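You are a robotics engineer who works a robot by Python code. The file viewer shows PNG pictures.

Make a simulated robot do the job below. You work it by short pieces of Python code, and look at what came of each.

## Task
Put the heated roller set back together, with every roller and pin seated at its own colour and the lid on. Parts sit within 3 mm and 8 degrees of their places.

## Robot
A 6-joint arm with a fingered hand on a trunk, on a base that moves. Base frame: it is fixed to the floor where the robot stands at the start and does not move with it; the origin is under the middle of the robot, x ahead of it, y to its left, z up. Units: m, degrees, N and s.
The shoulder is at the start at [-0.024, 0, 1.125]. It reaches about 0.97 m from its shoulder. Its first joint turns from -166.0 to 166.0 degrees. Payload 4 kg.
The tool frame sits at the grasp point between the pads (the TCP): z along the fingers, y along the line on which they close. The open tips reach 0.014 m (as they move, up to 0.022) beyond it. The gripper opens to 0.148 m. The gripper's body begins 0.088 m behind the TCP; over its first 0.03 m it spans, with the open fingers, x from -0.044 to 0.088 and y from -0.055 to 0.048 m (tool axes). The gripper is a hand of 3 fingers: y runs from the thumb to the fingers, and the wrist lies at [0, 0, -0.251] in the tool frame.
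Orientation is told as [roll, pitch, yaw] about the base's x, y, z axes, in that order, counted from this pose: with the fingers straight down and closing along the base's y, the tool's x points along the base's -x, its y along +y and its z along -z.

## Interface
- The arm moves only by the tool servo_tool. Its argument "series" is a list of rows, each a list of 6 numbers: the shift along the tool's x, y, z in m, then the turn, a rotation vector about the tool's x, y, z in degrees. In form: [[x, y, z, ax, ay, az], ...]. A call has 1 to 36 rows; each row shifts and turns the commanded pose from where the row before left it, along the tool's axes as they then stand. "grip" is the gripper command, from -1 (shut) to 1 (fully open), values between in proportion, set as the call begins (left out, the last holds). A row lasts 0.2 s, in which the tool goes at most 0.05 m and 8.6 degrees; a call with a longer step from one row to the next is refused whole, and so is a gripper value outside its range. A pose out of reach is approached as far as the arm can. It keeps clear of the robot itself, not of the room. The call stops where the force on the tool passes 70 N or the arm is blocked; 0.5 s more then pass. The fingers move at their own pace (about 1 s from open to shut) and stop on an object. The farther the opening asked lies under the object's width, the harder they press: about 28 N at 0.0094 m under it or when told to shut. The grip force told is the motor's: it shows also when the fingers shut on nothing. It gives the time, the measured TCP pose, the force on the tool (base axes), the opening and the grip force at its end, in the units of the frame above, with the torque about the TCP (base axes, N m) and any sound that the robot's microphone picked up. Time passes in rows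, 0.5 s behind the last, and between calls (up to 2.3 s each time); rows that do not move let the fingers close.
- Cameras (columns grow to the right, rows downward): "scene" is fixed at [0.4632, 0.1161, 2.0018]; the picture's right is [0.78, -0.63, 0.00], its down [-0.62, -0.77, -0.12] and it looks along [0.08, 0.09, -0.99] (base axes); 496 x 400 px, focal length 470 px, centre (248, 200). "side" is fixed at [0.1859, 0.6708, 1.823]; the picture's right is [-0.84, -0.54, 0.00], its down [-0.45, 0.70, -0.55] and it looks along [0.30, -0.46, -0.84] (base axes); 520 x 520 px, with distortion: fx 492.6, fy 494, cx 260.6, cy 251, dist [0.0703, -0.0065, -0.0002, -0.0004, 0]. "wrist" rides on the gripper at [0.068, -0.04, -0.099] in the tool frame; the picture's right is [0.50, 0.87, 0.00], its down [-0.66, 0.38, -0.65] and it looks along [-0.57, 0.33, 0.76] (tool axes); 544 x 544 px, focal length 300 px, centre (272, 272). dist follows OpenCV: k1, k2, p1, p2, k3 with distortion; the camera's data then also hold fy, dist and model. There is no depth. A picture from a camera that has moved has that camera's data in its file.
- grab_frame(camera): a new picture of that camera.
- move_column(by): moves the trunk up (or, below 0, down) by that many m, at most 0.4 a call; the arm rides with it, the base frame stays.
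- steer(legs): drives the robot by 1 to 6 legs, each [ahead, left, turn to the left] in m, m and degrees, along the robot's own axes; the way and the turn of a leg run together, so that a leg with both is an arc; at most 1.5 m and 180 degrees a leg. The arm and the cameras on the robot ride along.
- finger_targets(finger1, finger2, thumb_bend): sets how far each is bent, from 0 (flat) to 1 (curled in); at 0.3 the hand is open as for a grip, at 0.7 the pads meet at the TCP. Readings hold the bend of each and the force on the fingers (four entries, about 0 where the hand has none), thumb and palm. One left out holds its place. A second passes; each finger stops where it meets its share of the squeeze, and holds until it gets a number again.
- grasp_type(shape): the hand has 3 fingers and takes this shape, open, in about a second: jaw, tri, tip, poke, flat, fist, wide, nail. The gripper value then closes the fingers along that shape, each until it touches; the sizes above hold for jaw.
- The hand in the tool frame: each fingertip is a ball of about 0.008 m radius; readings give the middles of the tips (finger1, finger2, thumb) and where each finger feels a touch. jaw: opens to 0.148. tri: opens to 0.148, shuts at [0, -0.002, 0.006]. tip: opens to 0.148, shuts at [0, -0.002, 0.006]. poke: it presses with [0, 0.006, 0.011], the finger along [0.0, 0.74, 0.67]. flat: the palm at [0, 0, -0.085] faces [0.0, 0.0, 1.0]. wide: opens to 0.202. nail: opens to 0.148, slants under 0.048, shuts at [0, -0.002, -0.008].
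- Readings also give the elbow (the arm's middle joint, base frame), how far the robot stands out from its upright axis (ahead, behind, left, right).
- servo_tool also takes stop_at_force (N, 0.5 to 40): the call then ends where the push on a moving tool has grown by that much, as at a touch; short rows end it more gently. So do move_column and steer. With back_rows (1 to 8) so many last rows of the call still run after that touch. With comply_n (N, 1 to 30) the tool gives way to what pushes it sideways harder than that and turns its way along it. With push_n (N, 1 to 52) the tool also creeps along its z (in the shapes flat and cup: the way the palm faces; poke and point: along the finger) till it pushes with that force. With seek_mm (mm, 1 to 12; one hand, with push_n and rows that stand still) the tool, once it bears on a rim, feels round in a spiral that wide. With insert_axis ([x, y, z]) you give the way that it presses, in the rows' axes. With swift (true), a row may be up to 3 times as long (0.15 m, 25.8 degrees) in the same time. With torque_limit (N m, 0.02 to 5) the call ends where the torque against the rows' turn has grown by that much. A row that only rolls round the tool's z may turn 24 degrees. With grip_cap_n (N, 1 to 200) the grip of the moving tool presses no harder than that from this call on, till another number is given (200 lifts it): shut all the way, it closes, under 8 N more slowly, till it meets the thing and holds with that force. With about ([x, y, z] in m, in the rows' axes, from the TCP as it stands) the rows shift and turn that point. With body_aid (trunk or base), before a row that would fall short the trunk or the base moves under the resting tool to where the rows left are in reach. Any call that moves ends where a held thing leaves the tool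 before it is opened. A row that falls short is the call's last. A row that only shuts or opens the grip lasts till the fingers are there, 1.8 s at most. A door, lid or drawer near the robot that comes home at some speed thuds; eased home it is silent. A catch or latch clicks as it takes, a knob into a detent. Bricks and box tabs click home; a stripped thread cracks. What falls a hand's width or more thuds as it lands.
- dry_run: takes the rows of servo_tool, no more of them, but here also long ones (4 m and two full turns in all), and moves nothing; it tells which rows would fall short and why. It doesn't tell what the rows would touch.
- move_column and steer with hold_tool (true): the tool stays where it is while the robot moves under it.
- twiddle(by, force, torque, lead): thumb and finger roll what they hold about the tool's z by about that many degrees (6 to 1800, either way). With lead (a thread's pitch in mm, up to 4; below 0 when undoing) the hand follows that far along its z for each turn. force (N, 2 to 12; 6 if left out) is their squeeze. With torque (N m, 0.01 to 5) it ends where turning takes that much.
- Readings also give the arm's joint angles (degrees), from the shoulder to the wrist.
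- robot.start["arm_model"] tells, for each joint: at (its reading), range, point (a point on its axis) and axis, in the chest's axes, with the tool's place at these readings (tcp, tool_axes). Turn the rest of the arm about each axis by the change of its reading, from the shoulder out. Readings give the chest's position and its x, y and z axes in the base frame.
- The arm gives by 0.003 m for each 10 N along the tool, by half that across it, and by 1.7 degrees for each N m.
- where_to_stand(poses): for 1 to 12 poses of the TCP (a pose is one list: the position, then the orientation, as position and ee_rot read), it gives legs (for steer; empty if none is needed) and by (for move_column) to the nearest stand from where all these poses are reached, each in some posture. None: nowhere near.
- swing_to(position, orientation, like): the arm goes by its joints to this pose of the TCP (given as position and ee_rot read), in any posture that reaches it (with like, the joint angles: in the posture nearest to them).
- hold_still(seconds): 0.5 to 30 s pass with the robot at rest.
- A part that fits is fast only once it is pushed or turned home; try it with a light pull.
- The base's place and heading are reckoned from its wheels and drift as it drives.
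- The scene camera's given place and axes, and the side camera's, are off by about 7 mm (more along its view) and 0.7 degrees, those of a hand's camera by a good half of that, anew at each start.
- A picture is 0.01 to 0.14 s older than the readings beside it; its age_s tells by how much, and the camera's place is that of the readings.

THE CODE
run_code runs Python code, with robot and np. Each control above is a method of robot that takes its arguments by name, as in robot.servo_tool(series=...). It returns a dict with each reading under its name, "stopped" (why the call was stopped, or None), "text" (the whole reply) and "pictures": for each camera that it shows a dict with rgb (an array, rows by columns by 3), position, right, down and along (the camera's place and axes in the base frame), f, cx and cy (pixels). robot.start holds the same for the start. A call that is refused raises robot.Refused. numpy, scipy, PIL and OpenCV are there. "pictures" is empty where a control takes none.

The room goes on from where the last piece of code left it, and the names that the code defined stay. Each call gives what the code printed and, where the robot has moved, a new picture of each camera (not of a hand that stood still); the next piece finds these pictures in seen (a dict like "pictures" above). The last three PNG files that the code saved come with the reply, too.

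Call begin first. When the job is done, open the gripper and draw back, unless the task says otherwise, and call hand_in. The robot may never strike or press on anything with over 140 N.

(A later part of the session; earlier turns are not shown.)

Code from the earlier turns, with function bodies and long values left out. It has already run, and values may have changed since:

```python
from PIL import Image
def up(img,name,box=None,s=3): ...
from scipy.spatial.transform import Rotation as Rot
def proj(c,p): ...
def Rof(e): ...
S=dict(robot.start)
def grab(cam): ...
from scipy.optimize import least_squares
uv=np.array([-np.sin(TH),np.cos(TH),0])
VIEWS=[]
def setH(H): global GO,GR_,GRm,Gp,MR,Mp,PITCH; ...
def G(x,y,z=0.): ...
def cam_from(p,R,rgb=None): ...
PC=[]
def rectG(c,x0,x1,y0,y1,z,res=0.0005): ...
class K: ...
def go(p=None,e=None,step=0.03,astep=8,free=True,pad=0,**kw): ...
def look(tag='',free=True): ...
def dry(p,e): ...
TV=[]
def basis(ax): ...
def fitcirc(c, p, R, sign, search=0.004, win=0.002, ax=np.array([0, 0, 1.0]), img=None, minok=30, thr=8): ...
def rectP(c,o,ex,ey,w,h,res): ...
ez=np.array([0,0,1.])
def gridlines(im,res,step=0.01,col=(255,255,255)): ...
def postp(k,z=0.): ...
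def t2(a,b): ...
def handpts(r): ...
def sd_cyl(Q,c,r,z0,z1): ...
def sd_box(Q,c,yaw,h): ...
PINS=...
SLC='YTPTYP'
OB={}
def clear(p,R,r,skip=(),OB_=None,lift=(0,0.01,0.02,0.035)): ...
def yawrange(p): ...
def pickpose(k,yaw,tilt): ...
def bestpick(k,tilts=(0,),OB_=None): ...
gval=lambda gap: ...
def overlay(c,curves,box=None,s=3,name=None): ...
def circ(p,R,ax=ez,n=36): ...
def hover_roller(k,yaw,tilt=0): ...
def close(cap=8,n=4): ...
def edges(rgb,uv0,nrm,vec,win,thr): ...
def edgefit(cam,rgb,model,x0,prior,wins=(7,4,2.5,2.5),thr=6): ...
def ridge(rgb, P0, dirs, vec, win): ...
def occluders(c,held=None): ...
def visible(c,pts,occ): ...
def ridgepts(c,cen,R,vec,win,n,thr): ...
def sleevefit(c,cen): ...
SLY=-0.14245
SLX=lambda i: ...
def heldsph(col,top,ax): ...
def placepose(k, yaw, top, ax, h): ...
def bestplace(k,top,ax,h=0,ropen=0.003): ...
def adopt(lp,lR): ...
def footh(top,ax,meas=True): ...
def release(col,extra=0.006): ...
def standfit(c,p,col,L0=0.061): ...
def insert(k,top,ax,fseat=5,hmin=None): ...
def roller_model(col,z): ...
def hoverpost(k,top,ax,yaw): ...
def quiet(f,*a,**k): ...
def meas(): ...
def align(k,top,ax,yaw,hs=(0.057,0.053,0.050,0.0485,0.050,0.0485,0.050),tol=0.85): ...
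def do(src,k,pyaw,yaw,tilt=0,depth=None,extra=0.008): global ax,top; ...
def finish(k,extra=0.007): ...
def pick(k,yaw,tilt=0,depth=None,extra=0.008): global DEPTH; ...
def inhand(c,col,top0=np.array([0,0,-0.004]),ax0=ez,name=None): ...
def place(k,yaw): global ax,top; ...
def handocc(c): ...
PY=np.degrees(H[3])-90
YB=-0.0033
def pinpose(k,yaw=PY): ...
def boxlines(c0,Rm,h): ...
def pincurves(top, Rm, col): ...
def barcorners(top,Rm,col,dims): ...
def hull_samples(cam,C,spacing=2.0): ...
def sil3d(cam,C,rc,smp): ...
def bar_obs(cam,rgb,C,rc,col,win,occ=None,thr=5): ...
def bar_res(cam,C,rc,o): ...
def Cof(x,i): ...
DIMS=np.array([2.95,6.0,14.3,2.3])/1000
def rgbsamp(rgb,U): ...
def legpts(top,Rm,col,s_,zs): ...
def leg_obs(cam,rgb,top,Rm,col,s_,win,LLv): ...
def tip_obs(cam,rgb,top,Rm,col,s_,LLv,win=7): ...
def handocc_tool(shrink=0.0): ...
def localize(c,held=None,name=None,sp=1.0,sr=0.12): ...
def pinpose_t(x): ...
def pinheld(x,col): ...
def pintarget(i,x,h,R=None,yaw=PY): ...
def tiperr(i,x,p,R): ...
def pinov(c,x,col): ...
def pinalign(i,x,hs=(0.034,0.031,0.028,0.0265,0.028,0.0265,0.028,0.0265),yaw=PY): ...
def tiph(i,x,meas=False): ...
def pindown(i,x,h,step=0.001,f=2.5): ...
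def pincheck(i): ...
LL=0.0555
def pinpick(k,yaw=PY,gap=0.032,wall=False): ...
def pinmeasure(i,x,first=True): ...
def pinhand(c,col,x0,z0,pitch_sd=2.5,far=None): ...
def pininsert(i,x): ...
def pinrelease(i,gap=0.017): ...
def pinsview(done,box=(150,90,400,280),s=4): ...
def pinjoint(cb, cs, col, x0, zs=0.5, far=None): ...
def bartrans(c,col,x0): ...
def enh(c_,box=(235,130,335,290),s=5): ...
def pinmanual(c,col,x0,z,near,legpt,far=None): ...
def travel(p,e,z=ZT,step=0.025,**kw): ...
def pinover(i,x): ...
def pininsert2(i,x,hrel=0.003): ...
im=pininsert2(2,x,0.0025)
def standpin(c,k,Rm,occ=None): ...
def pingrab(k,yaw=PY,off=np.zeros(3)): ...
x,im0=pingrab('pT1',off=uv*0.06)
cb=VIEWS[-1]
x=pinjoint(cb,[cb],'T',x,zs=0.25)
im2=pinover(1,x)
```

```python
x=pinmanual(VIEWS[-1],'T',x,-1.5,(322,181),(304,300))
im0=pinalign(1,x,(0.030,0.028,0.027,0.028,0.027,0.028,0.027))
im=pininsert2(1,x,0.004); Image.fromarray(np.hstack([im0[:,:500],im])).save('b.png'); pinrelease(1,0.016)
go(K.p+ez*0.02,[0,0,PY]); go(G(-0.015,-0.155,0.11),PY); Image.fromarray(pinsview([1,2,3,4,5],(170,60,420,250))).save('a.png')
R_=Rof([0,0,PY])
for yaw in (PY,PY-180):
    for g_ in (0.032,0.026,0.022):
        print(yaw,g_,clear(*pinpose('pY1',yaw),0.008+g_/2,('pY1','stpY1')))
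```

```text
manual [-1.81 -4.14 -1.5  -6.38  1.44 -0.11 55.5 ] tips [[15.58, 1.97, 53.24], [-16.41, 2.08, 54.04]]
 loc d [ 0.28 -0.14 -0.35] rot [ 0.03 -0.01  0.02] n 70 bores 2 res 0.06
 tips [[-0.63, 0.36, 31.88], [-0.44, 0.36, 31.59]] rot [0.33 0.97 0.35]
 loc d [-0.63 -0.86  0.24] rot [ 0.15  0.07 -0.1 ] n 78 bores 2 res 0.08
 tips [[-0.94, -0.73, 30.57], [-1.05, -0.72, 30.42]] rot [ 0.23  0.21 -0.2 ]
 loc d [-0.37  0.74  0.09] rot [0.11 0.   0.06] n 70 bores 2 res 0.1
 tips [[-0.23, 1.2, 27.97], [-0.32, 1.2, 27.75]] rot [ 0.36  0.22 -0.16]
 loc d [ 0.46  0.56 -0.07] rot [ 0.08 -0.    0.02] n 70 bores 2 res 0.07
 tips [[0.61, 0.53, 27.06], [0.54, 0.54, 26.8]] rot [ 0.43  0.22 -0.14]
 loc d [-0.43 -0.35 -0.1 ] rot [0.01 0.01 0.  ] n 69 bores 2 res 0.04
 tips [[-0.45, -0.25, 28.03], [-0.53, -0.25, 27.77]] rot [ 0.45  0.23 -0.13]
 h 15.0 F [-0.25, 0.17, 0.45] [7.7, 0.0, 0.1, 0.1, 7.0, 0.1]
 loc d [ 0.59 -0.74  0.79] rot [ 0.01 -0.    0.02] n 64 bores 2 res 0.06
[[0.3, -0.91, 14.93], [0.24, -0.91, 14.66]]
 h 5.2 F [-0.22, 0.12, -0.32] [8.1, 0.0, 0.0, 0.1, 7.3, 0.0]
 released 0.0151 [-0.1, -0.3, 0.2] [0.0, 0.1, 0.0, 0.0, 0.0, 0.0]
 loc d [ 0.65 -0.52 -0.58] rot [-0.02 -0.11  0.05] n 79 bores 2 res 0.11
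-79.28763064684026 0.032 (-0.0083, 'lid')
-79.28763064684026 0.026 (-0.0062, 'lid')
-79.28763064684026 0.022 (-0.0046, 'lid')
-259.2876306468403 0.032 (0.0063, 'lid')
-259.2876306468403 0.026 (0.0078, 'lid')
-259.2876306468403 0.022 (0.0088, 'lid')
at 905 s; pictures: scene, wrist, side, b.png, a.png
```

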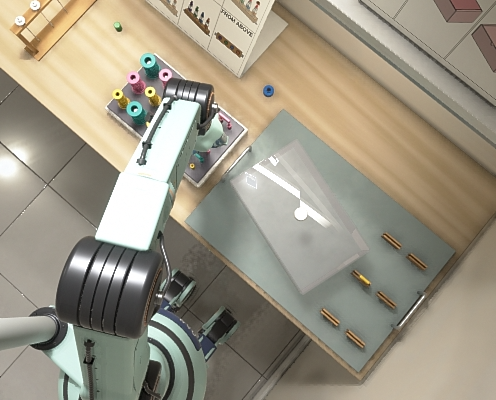

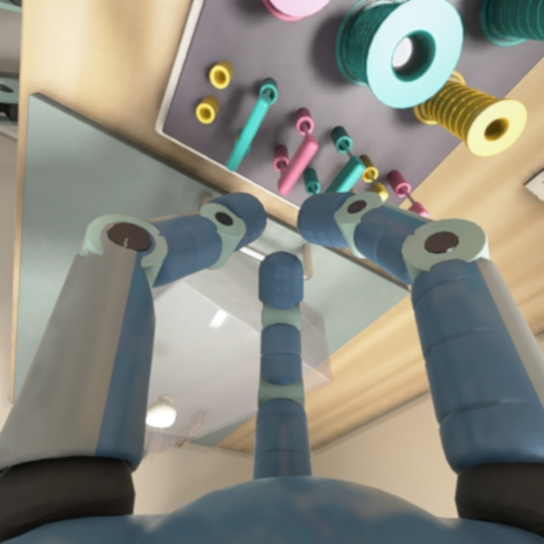

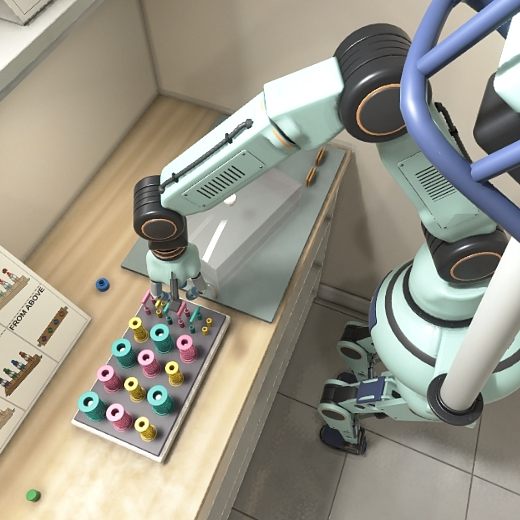

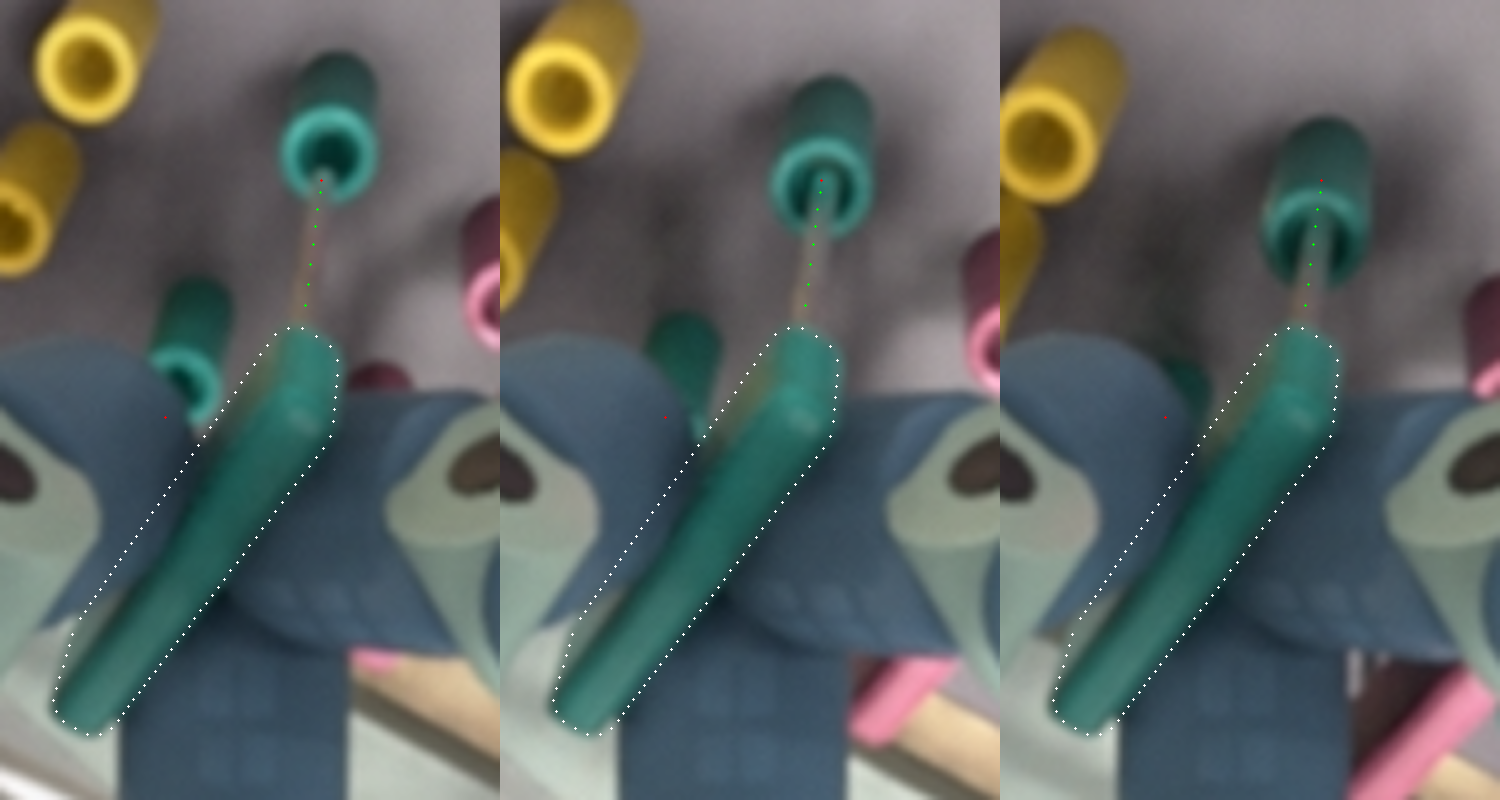

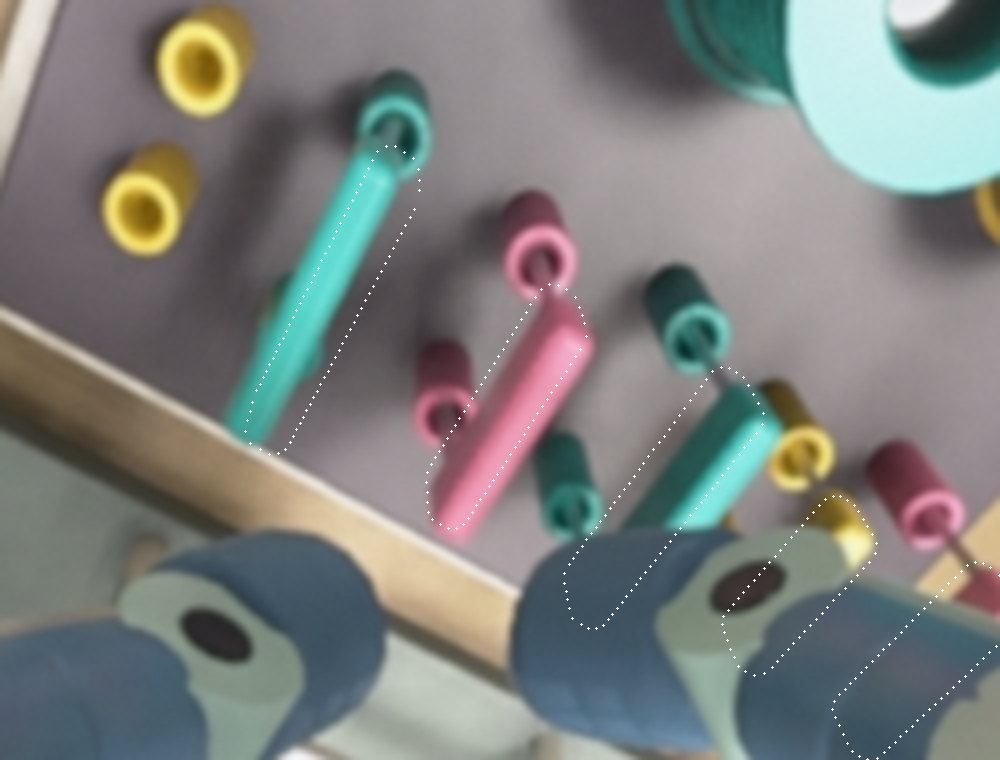

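```python
k='pY1'; yw=PY-180; p,R=pinpose(k,yw)
print(dry([p[0],p[1],1.045],yw))
r=travel(p,yw,grip=gval(0.028)); assert not r['stopped']; print(S['joint angles'])
r=go(p+ez*0.05,step=0.02); r=go(p+ez*0.022,step=0.005,stop_at_force=4); assert not r['stopped']
x,im0=pingrab(k,yw); x,im1=pinmeasure(0,x); cb=VIEWS[-1]; print(S['finger forces'],S['fingertips'])
Image.fromarray(np.hstack([im0,im1,overlay(cb,[],(235,130,335,290),5)])).save('a.png')
```

```text
every row is in reach
fingertips at the last pose, as now bent (base frame): [[0.639, -0.099, 1.041], [0.634, -0.073, 1.041], [0.66, -0.081, 1.041]]
[30.8, 20.0, 0.0, 94.3, 4.6, 59.1, 147.0]
 pin pY1 [ 0.41 -0.42  0.51  0.    0.17] n 64 / 64 res 0.06
 pin pY1 [-0.89 -0.23  0.52  0.05 -0.15] n 71 / 71 res 0.12
 tool [ 0.1 -2.6 -1.8]
 gap 0.0068 [6.6, 7.1, 0.0, 0.0, 8.5, 0.0] [-0.11, -0.2, 0.29] [[0.0054, 0.0052, 0.0047], [-0.0058, 0.0044, 0.0053], [-0.0001, -0.0123, 0.0052]]
 pin x [ 0.12 -5.87 -1.79 -4.51 -1.95 -1.11 55.5 ] tips [[8.27, -1.66, 53.86], [-11.72, -1.3, 53.16]] nbar 45 nleg 19 tip 0.93 res 0.09
 pin x [ 0.08 -5.9  -1.79 -4.48 -1.89 -0.71 55.5 ] tips [[8.27, -1.67, 53.85], [-11.72, -1.45, 53.18]] nbar 44 nleg 19 tip 0.93 res 0.1
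[6.7, 6.1, 0.0, 0.0, 9.8, 0.1] [[0.0058, 0.0031, 0.0049], [-0.0069, 0.0031, 0.0048], [-0.0002, -0.0141, 0.0062]]
at 934 s; pictures: scene, wrist, side, a.png
```

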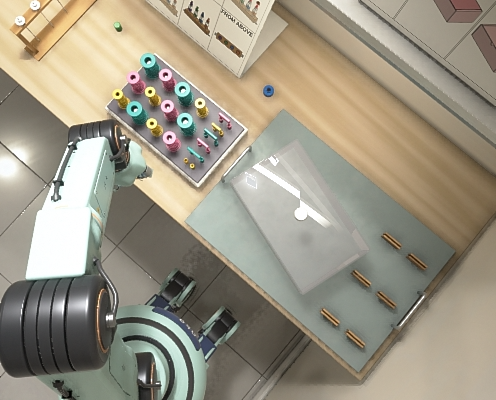

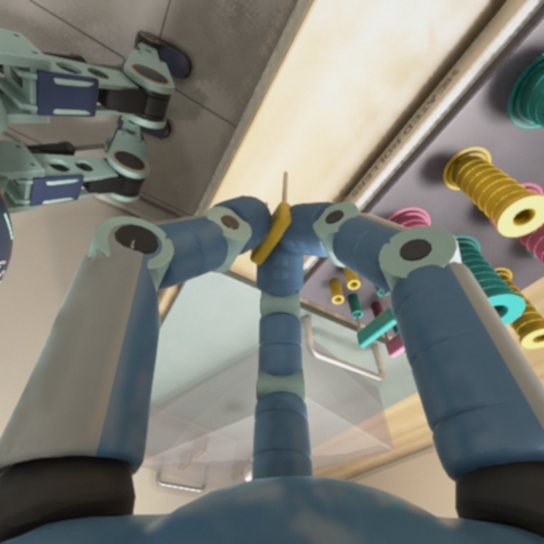

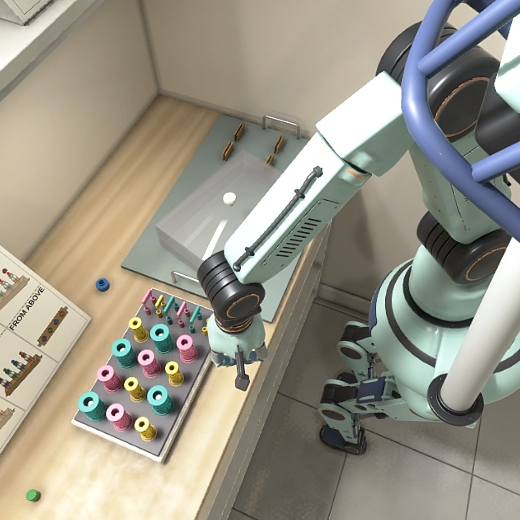

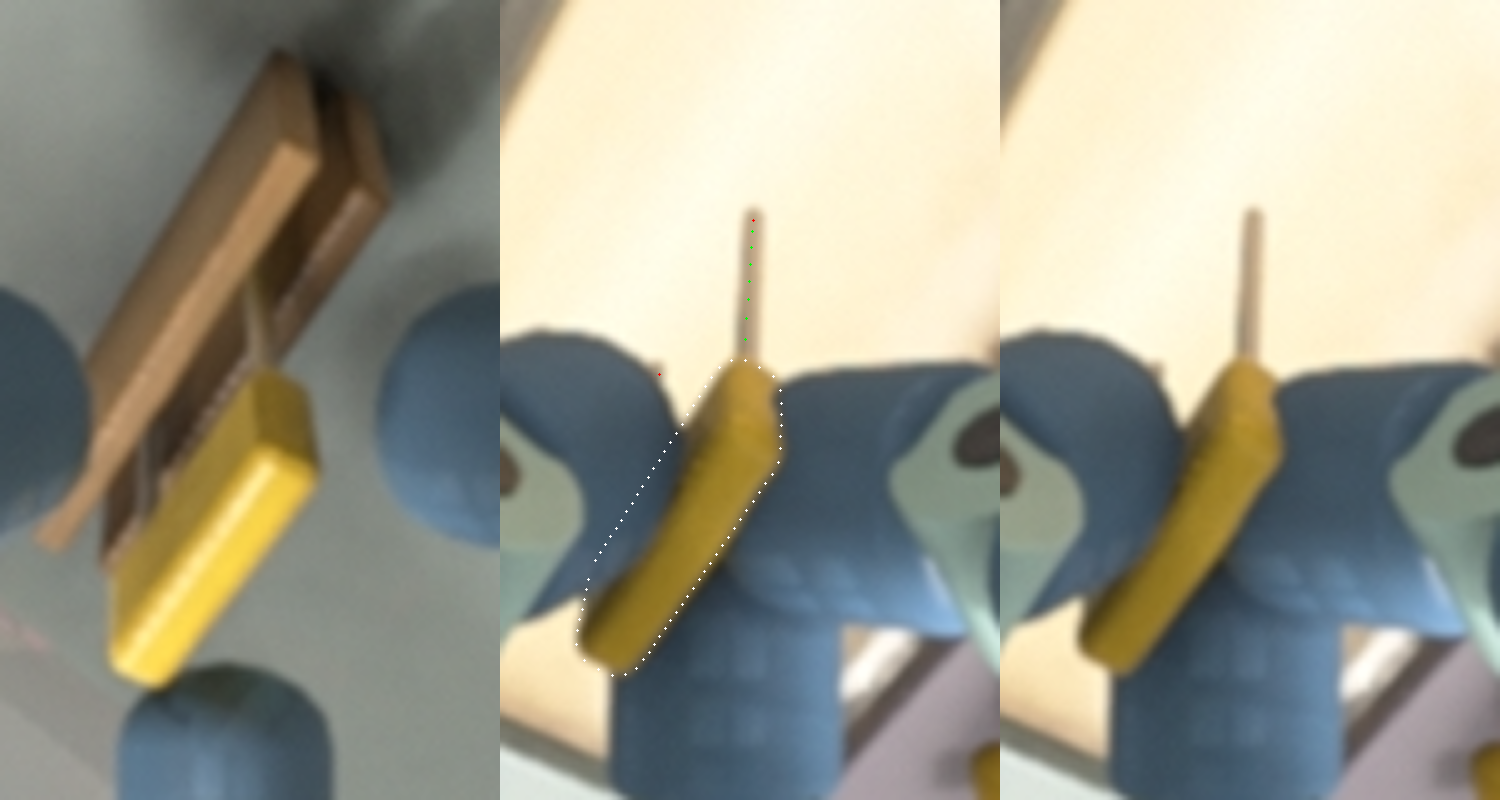

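```python
x,inf=pinhand(cb,'Y',x,-1.5,far=(154,375))
Image.fromarray(np.hstack([inf['im'],pinover(0,x)])).save('a.png')
```

```text
pin x [ 0.03 -5.79 -1.5  -4.14 -2.15  0.29 55.5 ] tips [[7.94, -1.72, 54.19], [-12.05, -1.85, 53.44]] nbar 46 nleg 19 tip 0.92 res 0.22
 loc d [-0.08 -0.5  -0.29] rot [-0.01 -0.07  0.03] n 65 bores 2 res 0.07
 tips [[-0.18, -0.13, 45.53], [-0.25, -0.13, 45.58]] rot [-0.11 -0.12 -0.22]
 loc d [ 0.33  0.63 -0.1 ] rot [ 0.03 -0.07  0.01] n 58 bores 2 res 0.08
 tips [[0.68, 0.61, 37.68], [0.6, 0.61, 37.73]] rot [-0.12 -0.17 -0.23]
 loc d [0.33 0.38 0.37] rot [ 0.01 -0.05  0.03] n 47 bores 2 res 0.09
 tips [[0.58, 0.57, 33.11], [0.49, 0.57, 33.17]] rot [-0.13 -0.18 -0.24]
 loc d [-0.13 -0.17 -0.41] rot [ 0.01 -0.01  0.05] n 44 bores 2 res 0.07
 tips [[-0.09, -0.1, 28.94], [-0.17, -0.1, 29.0]] rot [-0.14 -0.2  -0.23]
[(0, 0.008, (-0.0007, 'pin1')), (0, 0.016, (-0.0039, 'pin1')), (0.004, 0.008, (0.0012, 'pin1')), (0.004, 0.016, (-0.0025, 'pin1')), (0.008, 0.008, (0.0032, 'pin1')), (0.008, 0.016, (-0.0005, 'pin1'))]
at 941 s; pictures: scene, wrist, side, a.png
```

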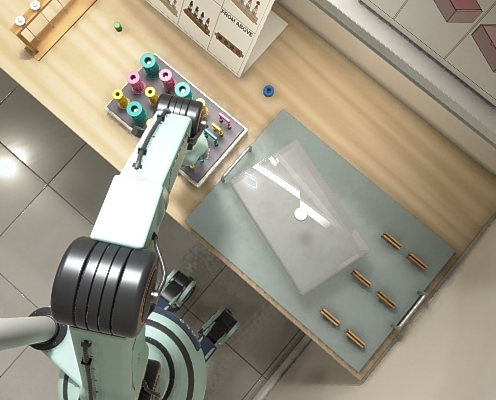

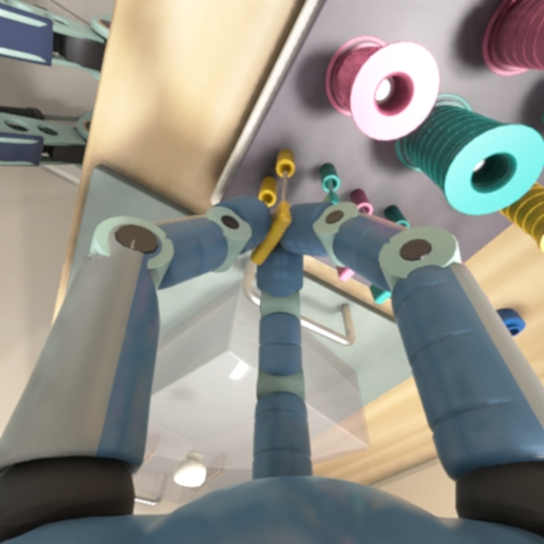

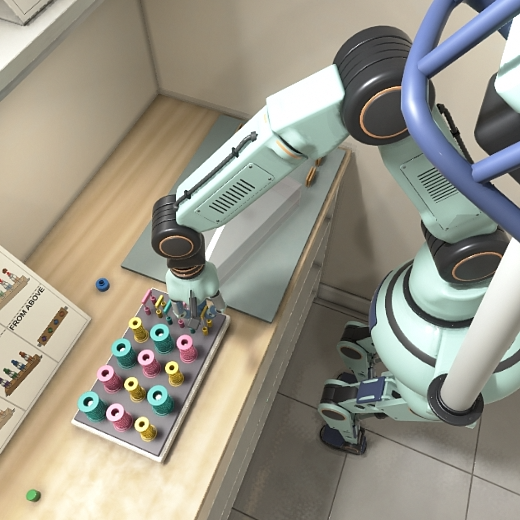

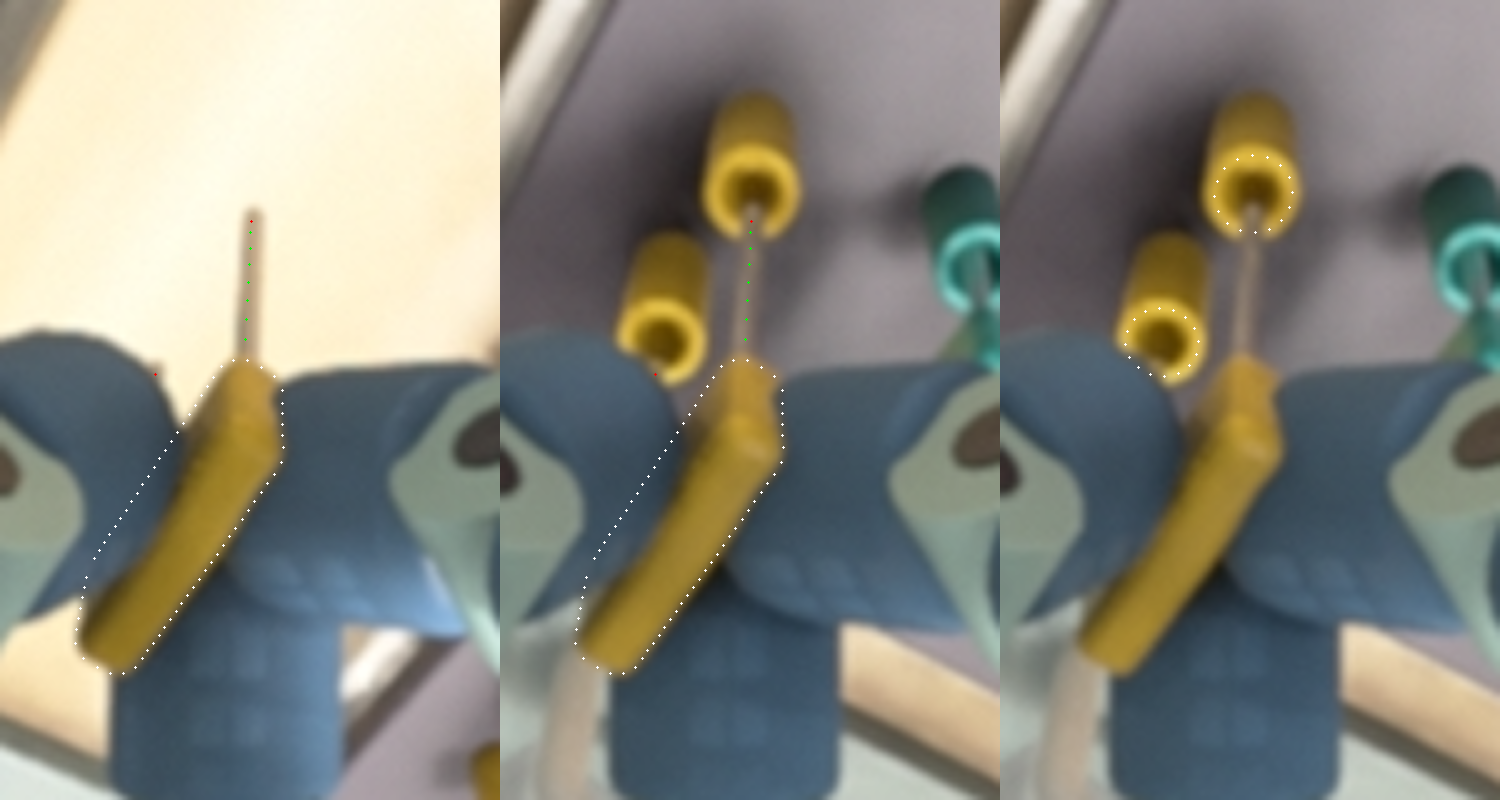

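```python
im=pininsert2(0,x,0.0025); Image.fromarray(im).save('b.png')
go(K.p-GR_[:,0]*0.002,step=0.001,free=False,grip=gval(0.016)); pinrelease(0,0.016)
go(K.p+ez*0.025,[0,0,PY])
CK=[]
for xx,yy,yaw in [(0.0,-0.13,70.),(-0.04,-0.115,70.),(0.04,-0.115,70.),(-0.01,-0.14,-20.)]:
    go(G(xx,yy,0.125),yaw); c=look('map'); lp,lR,n=localize(c); adopt(K.p+0.6*(lp-K.p),lR); cc=cam_from(lp,lR,c['rgb']); cc['tp']=lp;cc['tR']=lR; CK.append(cc)
Image.fromarray(np.vstack([np.hstack([overlay(c_,[],(100,0,460,230),2.4) for c_ in CK[j:j+2]]) for j in (0,2)])).save('a.png')
```

```text
h 13.9 F [0.28, 0.31, -0.5] [6.7, 6.3, 0.1, 0.0, 10.0, 0.0]
 loc d [ 0.01 -0.13 -0.85] rot [-0.01  0.01  0.06] n 27 bores 1 res 0.13
[[-0.03, -0.15, 13.11], [-0.09, -0.15, 13.18]]
 h 2.9 F [0.04, 0.22, -0.09] [6.7, 6.3, 0.1, 0.1, 9.9, 0.0]
 released 0.0155 [-1.0, -0.1, -0.2] [0.1, 0.0, 0.0, 0.0, 0.0, 0.0]
 loc d [-0.72  0.42  0.38] rot [0.   0.   0.03] n 24 bores 0 res 0.1
 loc d [ 0.23 -0.42 -0.07] rot [-0.02 -0.02  0.02] n 37 bores 0 res 0.12
 loc d [-0.46  0.2  -0.22] rot [-0.   -0.01  0.03] n 49 bores 0 res 0.13
 loc d [ 1.04 -0.01  0.04] rot [ 0.07 -0.07  0.1 ] n 29 bores 2 res 0.13
at 963 s; pictures: scene, wrist, side, b.png, a.png
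```

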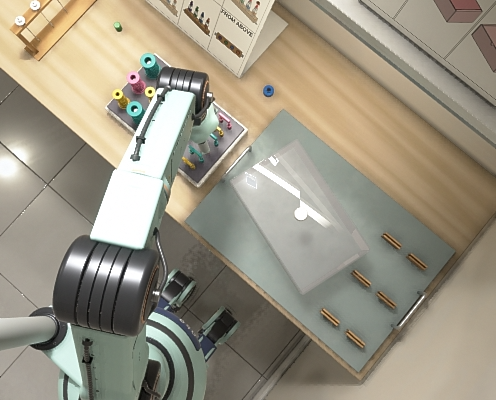

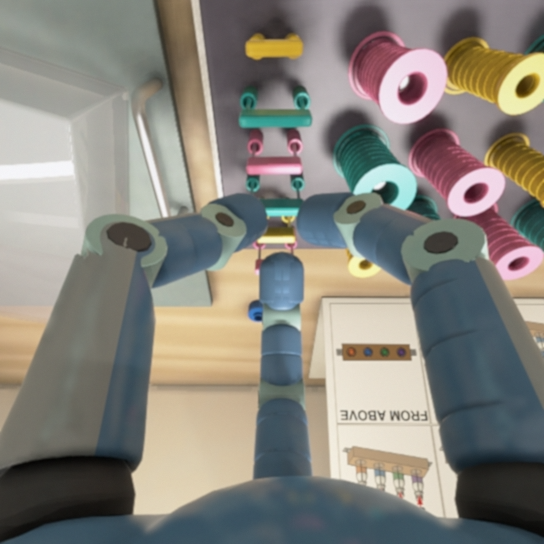

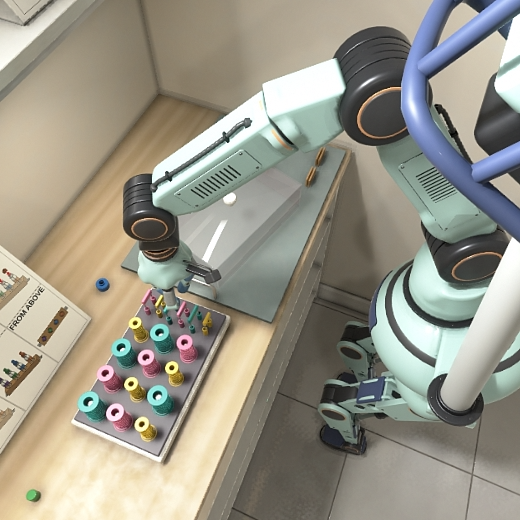

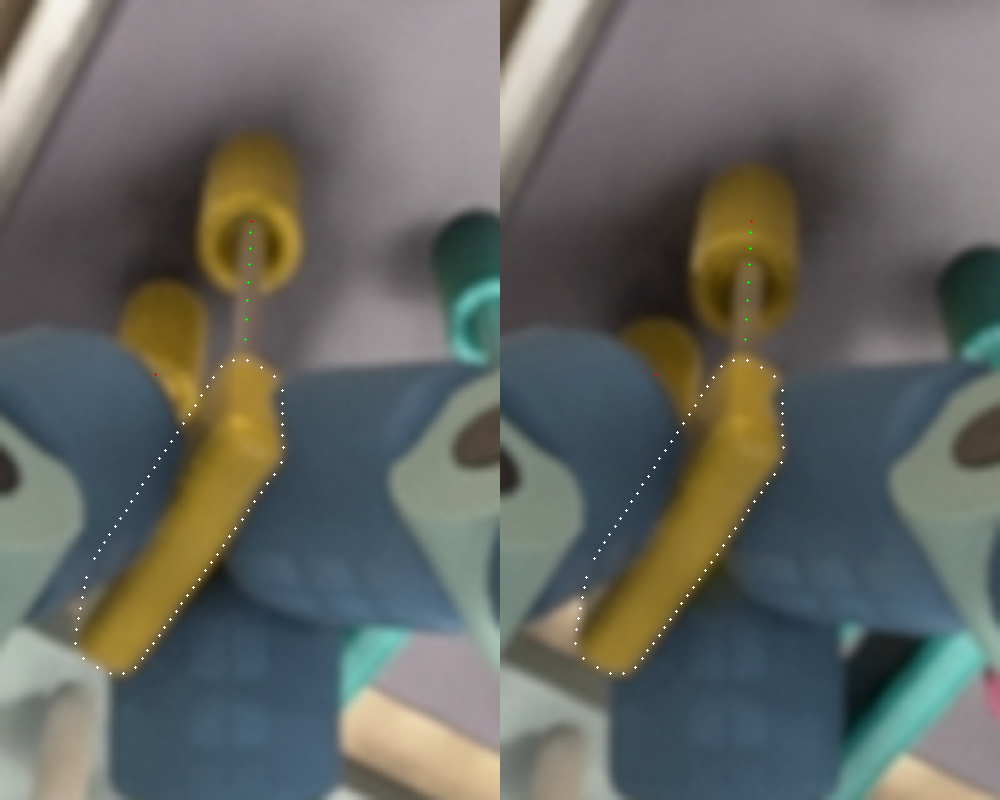

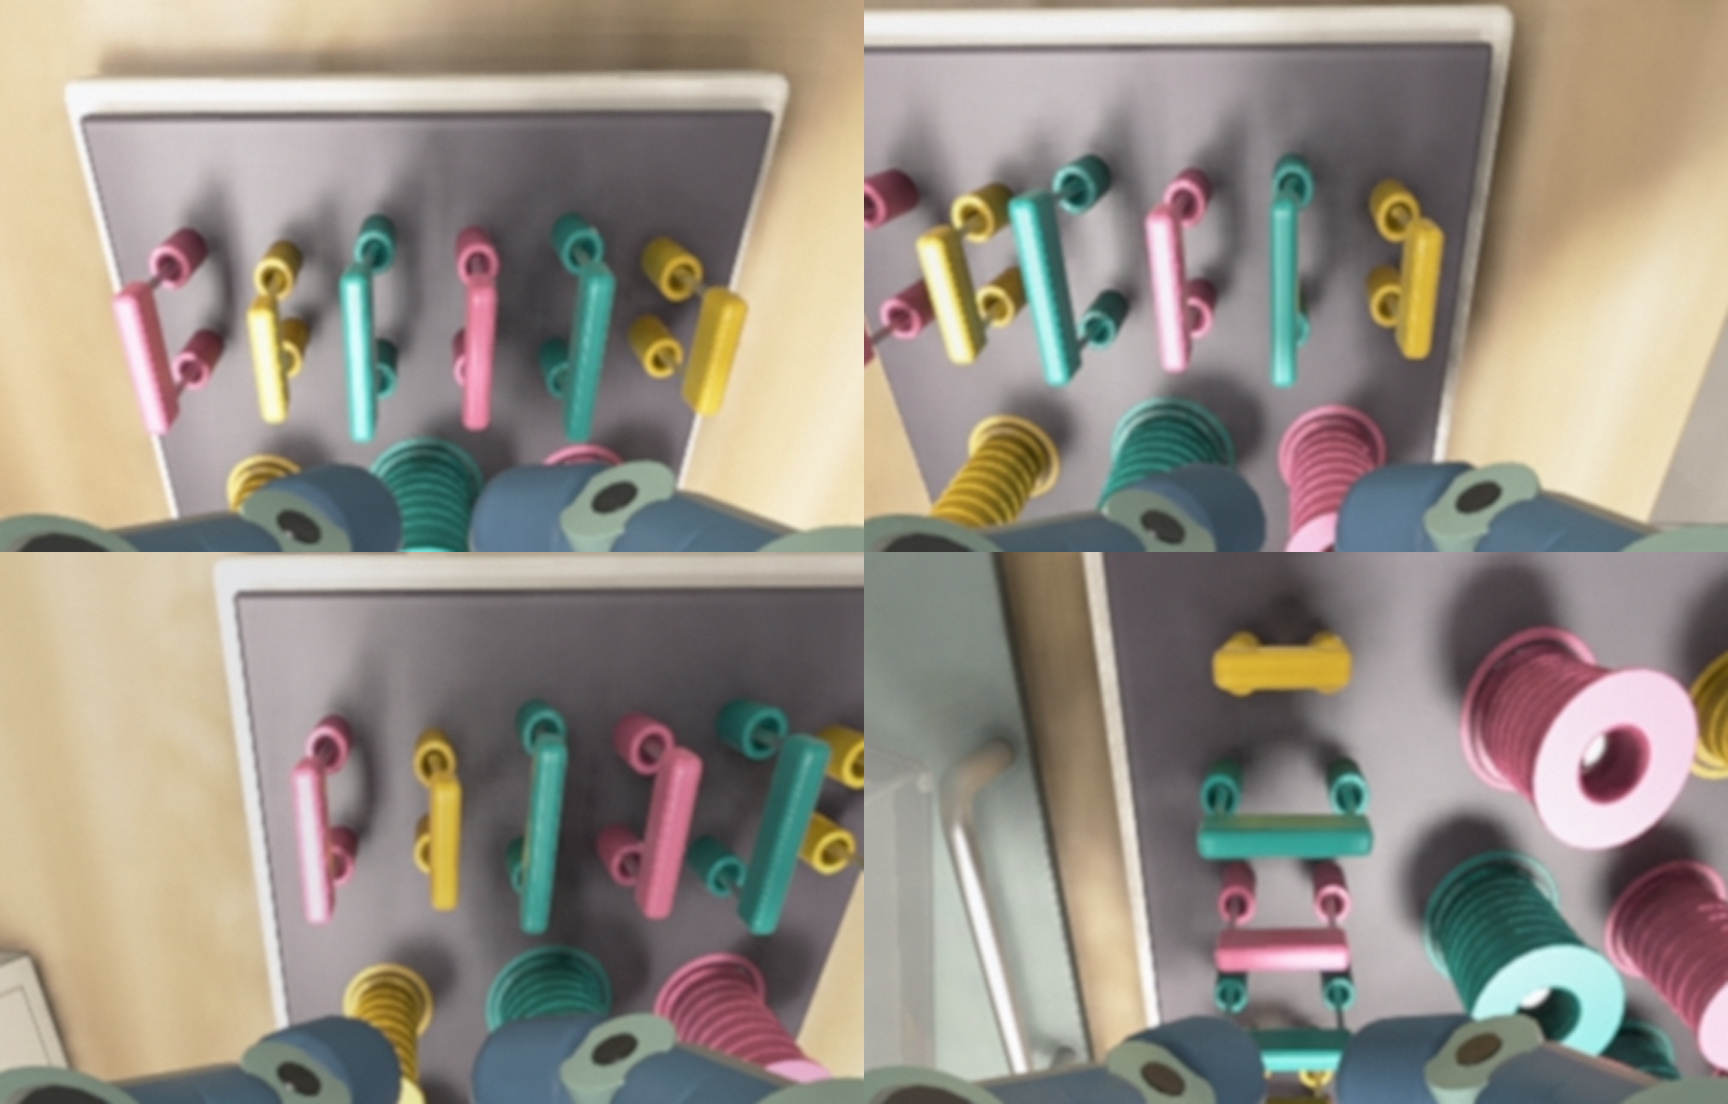

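```python
def pinsfit(CK,show=True):
    Rm=Rof([0,0,PY]); out={}; cur_=[[] for _ in CK]
    for i,col in enumerate(SLC):
        top0=G(SLX(i),SLY,0.0545); x=np.zeros(4)
        Cf=lambda x:barcorners(top0+GR_@x[:3]/1000,Rm@Rot.from_rotvec([x[0]/50,0,x[3]/57.3]).as_matrix(),col,DIMS)
        use=[j for j,c in enumerate(CK) if visible(c,Cf(x),handocc(c)).all() and proj(c,Cf(x)).min()>5]
        for win in (7,5,3,2.5,2):
            O=[bar_obs(CK[j],CK[j]['rgb'],Cf(x),DIMS[3],col,win) for j in use]
            s=least_squares(lambda x:np.concatenate([bar_res(CK[j],Cf(x),DIMS[3],o) for j,o in zip(use,O)]),x,loss='cauchy',f_scale=1.0 if win>4 else 0.5); x=s.x
        out[i]=x; print(i,col,'top dx,dy,dz,yaw',x.round(2),use,np.median(np.abs(s.fun)).round(2))
        for j,o in zip(use,O): cur_[j].append((sil3d(CK[j],Cf(x),DIMS[3],o[0]),(255,255,255)))
    Image.fromarray(np.vstack([np.hstack([overlay(CK[j],cur_[j],(100,0,460,230),2.4) for j in jj]) for jj in ((0,1),(2,len(CK)-1))])).save('a.png')
    return out
PF=pinsfit(CK)
```

```text
0 Y top dx,dy,dz,yaw [-2.33 -0.46  1.37 -0.87] [0, 1, 2, 3] 0.25
1 T top dx,dy,dz,yaw [2.04 0.06 1.27 0.04] [1, 2, 3] 0.22
2 P top dx,dy,dz,yaw [ 1.41 -0.79  2.57 -0.3 ] [0, 1, 2, 3] 0.29
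3 T top dx,dy,dz,yaw [ 3.06 -0.41  2.38 -0.01] [0, 1, 2] 0.23
4 Y top dx,dy,dz,yaw [-2.22  0.31  3.   -0.01] [0, 1, 2, 3] 0.24
5 P top dx,dy,dz,yaw [ 1.18  0.62  2.03 -0.15] [0, 1, 2] 0.16
at 963 s; pictures: a.png
```

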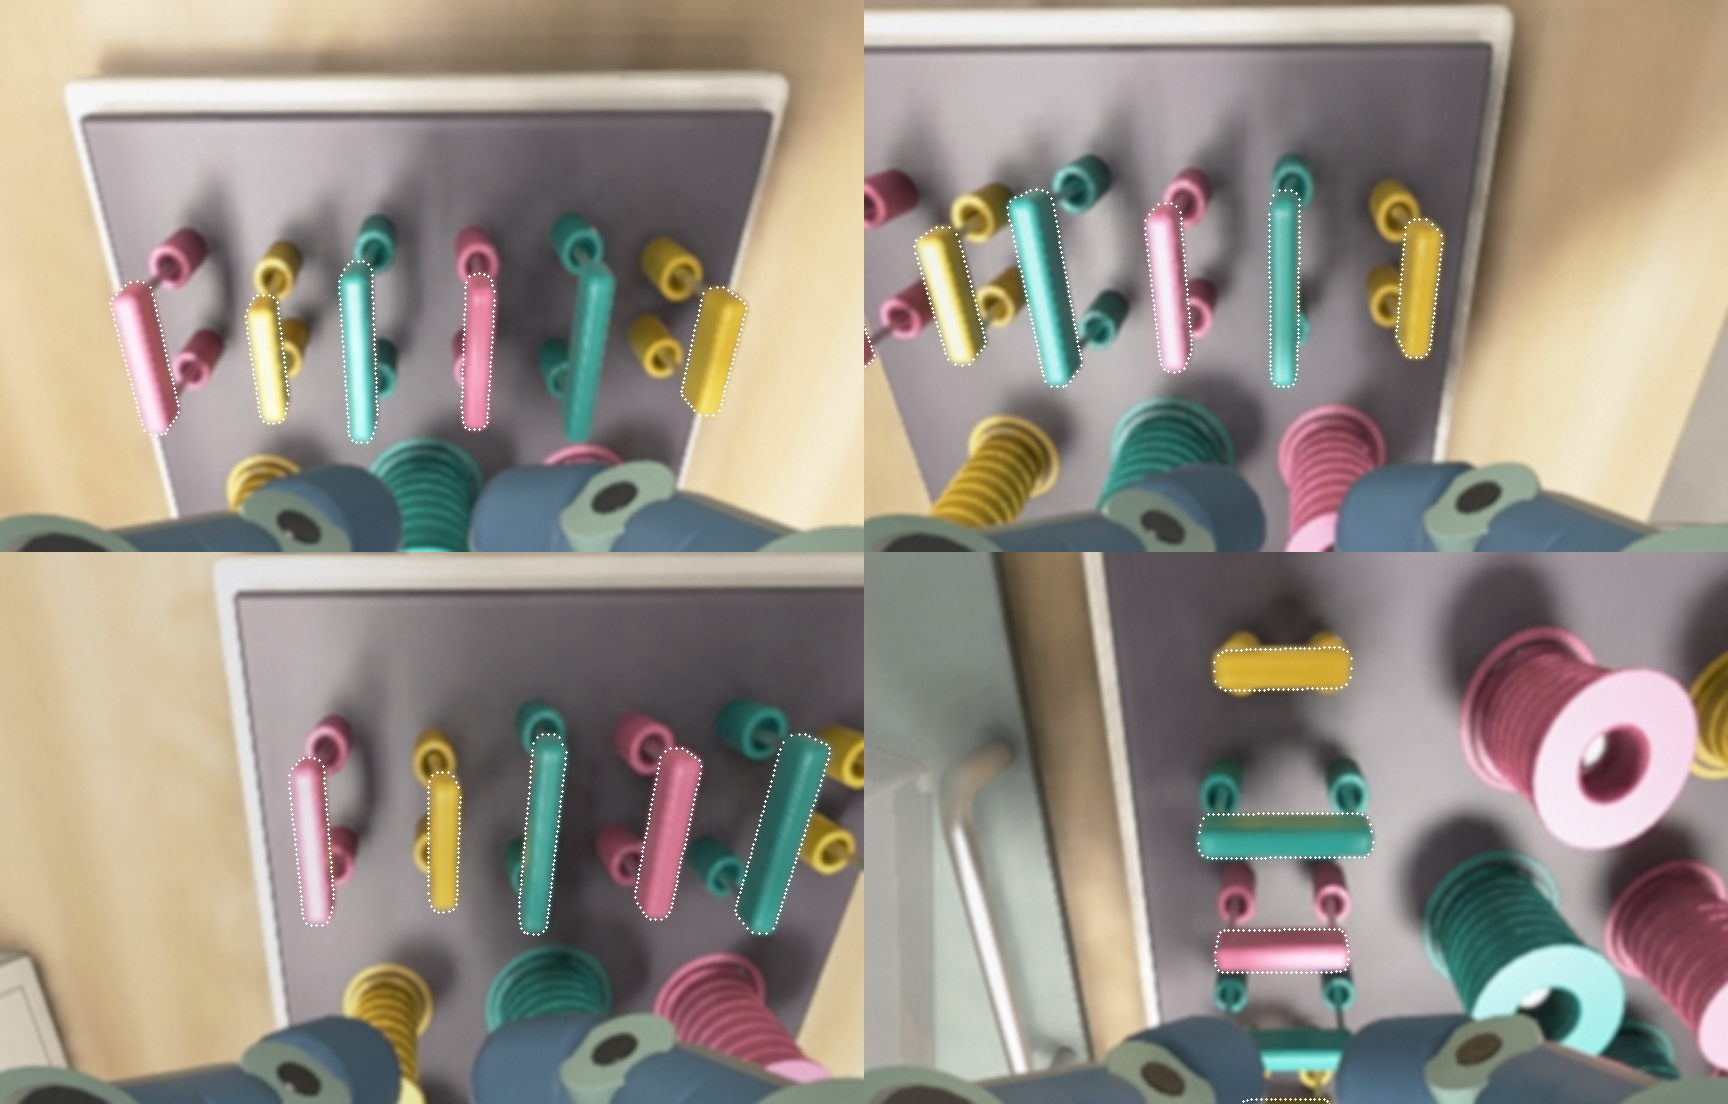

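```python
# deck edges: use views in which the edge is on the far side (pure silhouette of the top edge) and near side
def edge_rays(c,p0,p1,outward,win=4,vec=None,n=25):
    A=p0+(p1-p0)*np.linspace(0.08,0.92,n)[:,None]; ua=proj(c,A); tg=proj(c,A+(p1-p0)*0.001)-ua; tg/=np.linalg.norm(tg,axis=1)[:,None]
    nr=np.stack([tg[:,1],-tg[:,0]],-1); sg=np.sign(((proj(c,A+outward*0.001)-ua)*nr).sum(1)); nr*=sg[:,None]
    t,ok=edges(c['rgb'],ua,nr,np.tile(vec,(n,1)),win,6); ok&=((ua>6)&(ua<538)).all(1)
    return ua+t[:,None]*nr,ok
t=[]
for i in (3,6): t.append(gridlines(rectG(PC[i],-0.105,0.105,-0.2,0.13,0.0,0.0004),0.0004,0.01))
Image.fromarray(np.hstack(t)).save('a.png')
up(PC[3]['rgb'],'b.png',(80,50,260,130),9)
v=[v for v in VIEWS if v['tag']=='pinbg'][-1]; up(v['rgb'],'c.png',(300,0,544,230),4)
```

```text
at 963 s; pictures: a.png, b.png, c.png
```

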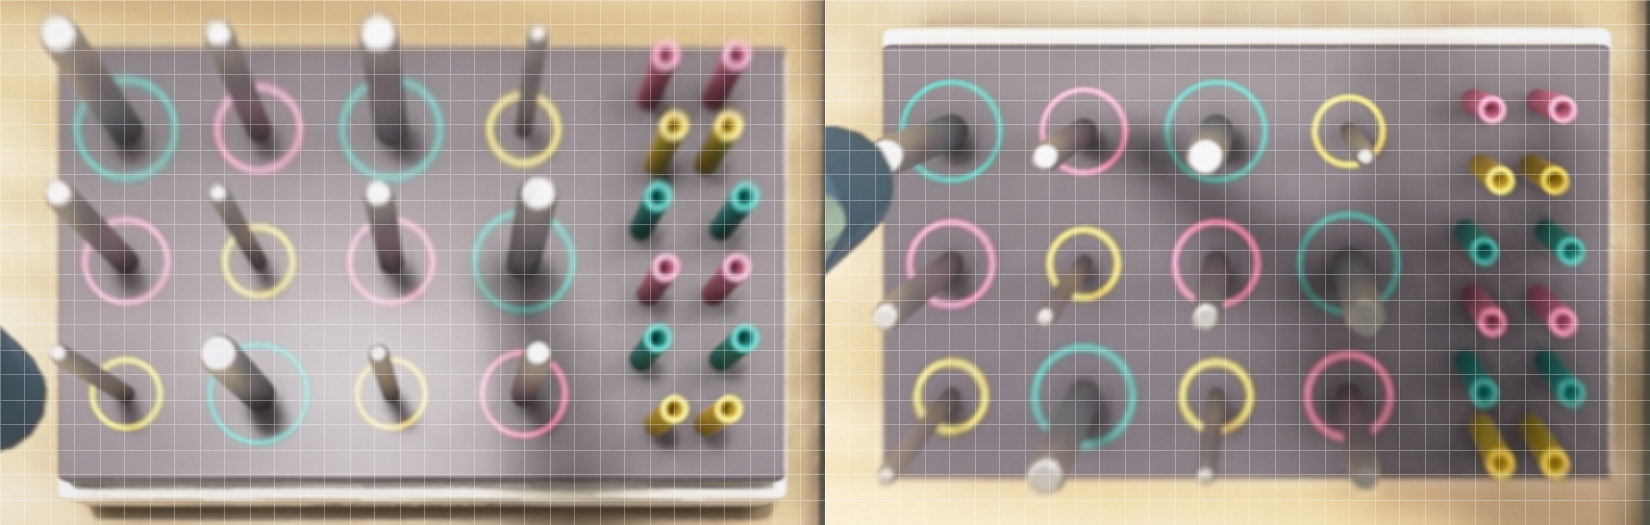

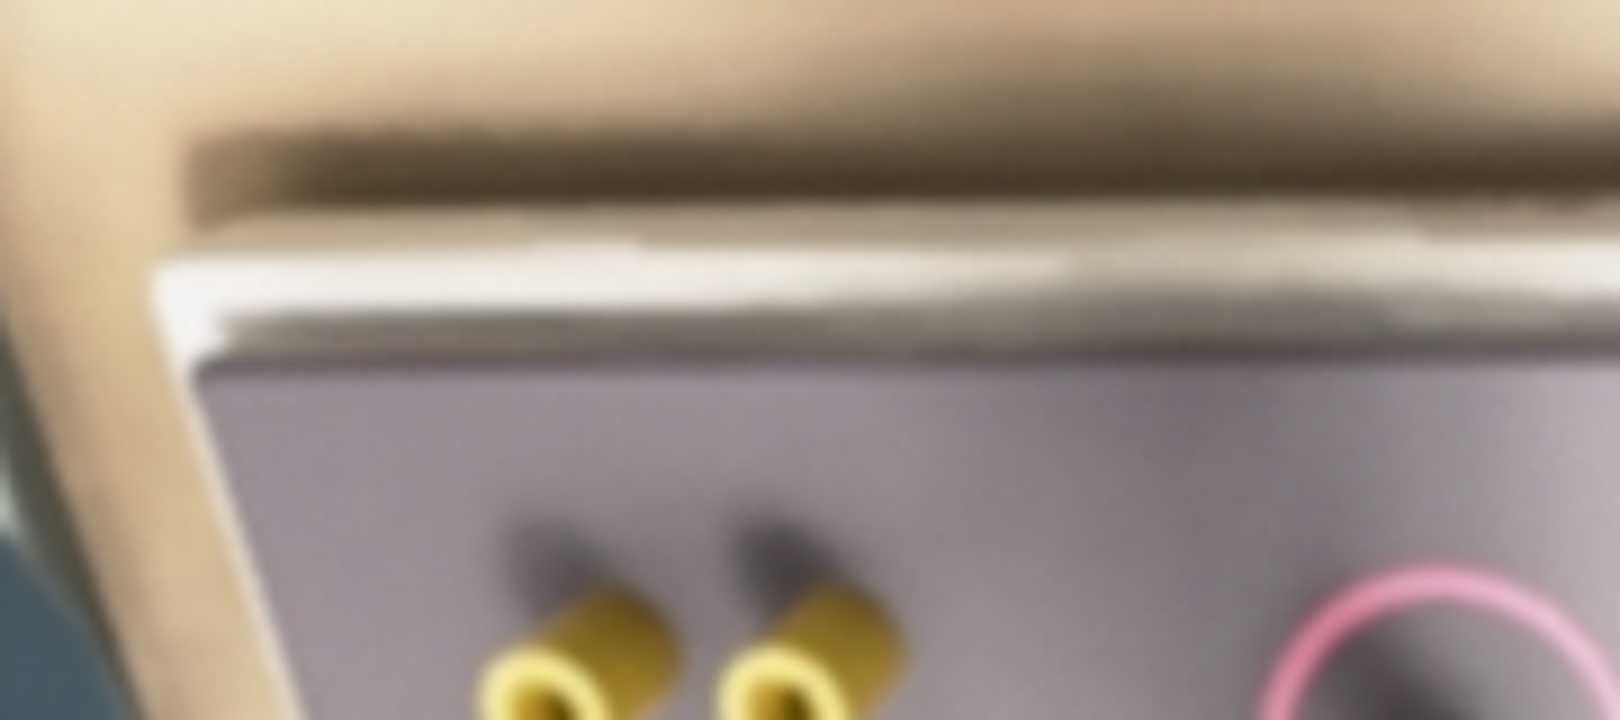

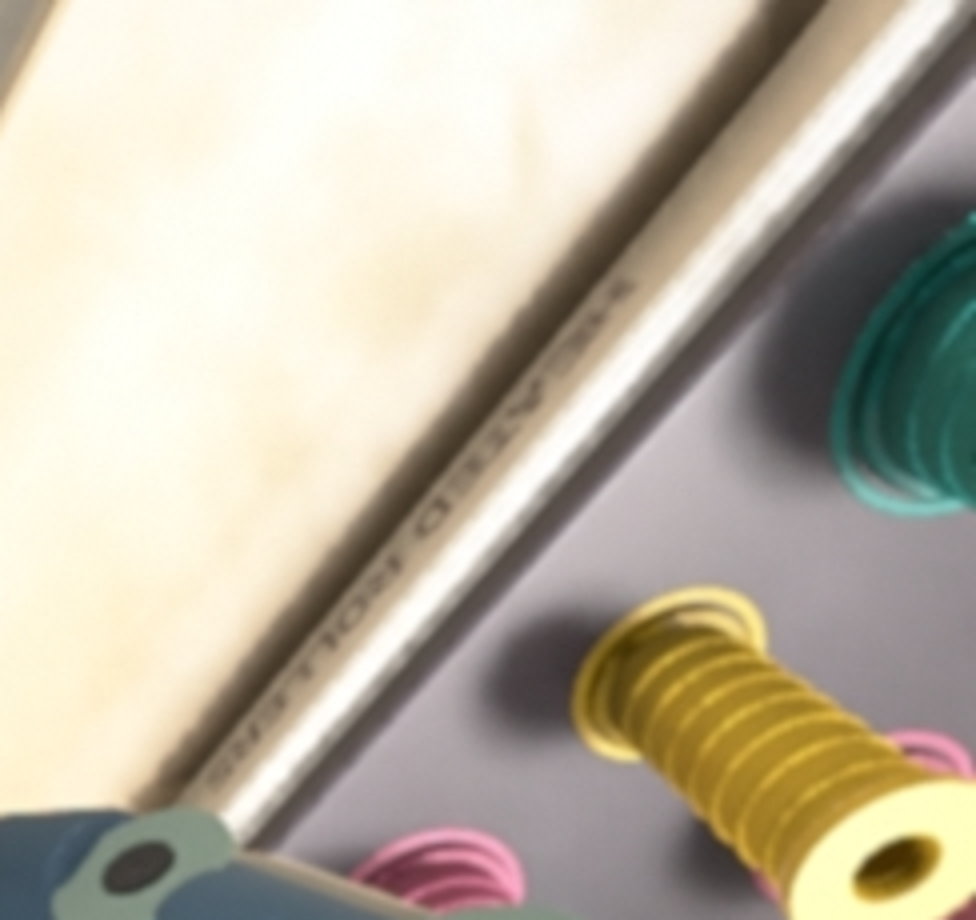

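```python
import inspect
a=grab('scene');b=grab('side');c=grab('wrist')
up(a['rgb'],'a.png',None,2);up(b['rgb'],'b.png',None,2);up(c['rgb'],'c.png',None,1.6)
print(type(TV),len(TV),type(PC),len(PC))
```

```text
<class 'list'> 12 <class 'list'> 14
at 963 s; pictures: a.png, b.png, c.png
```

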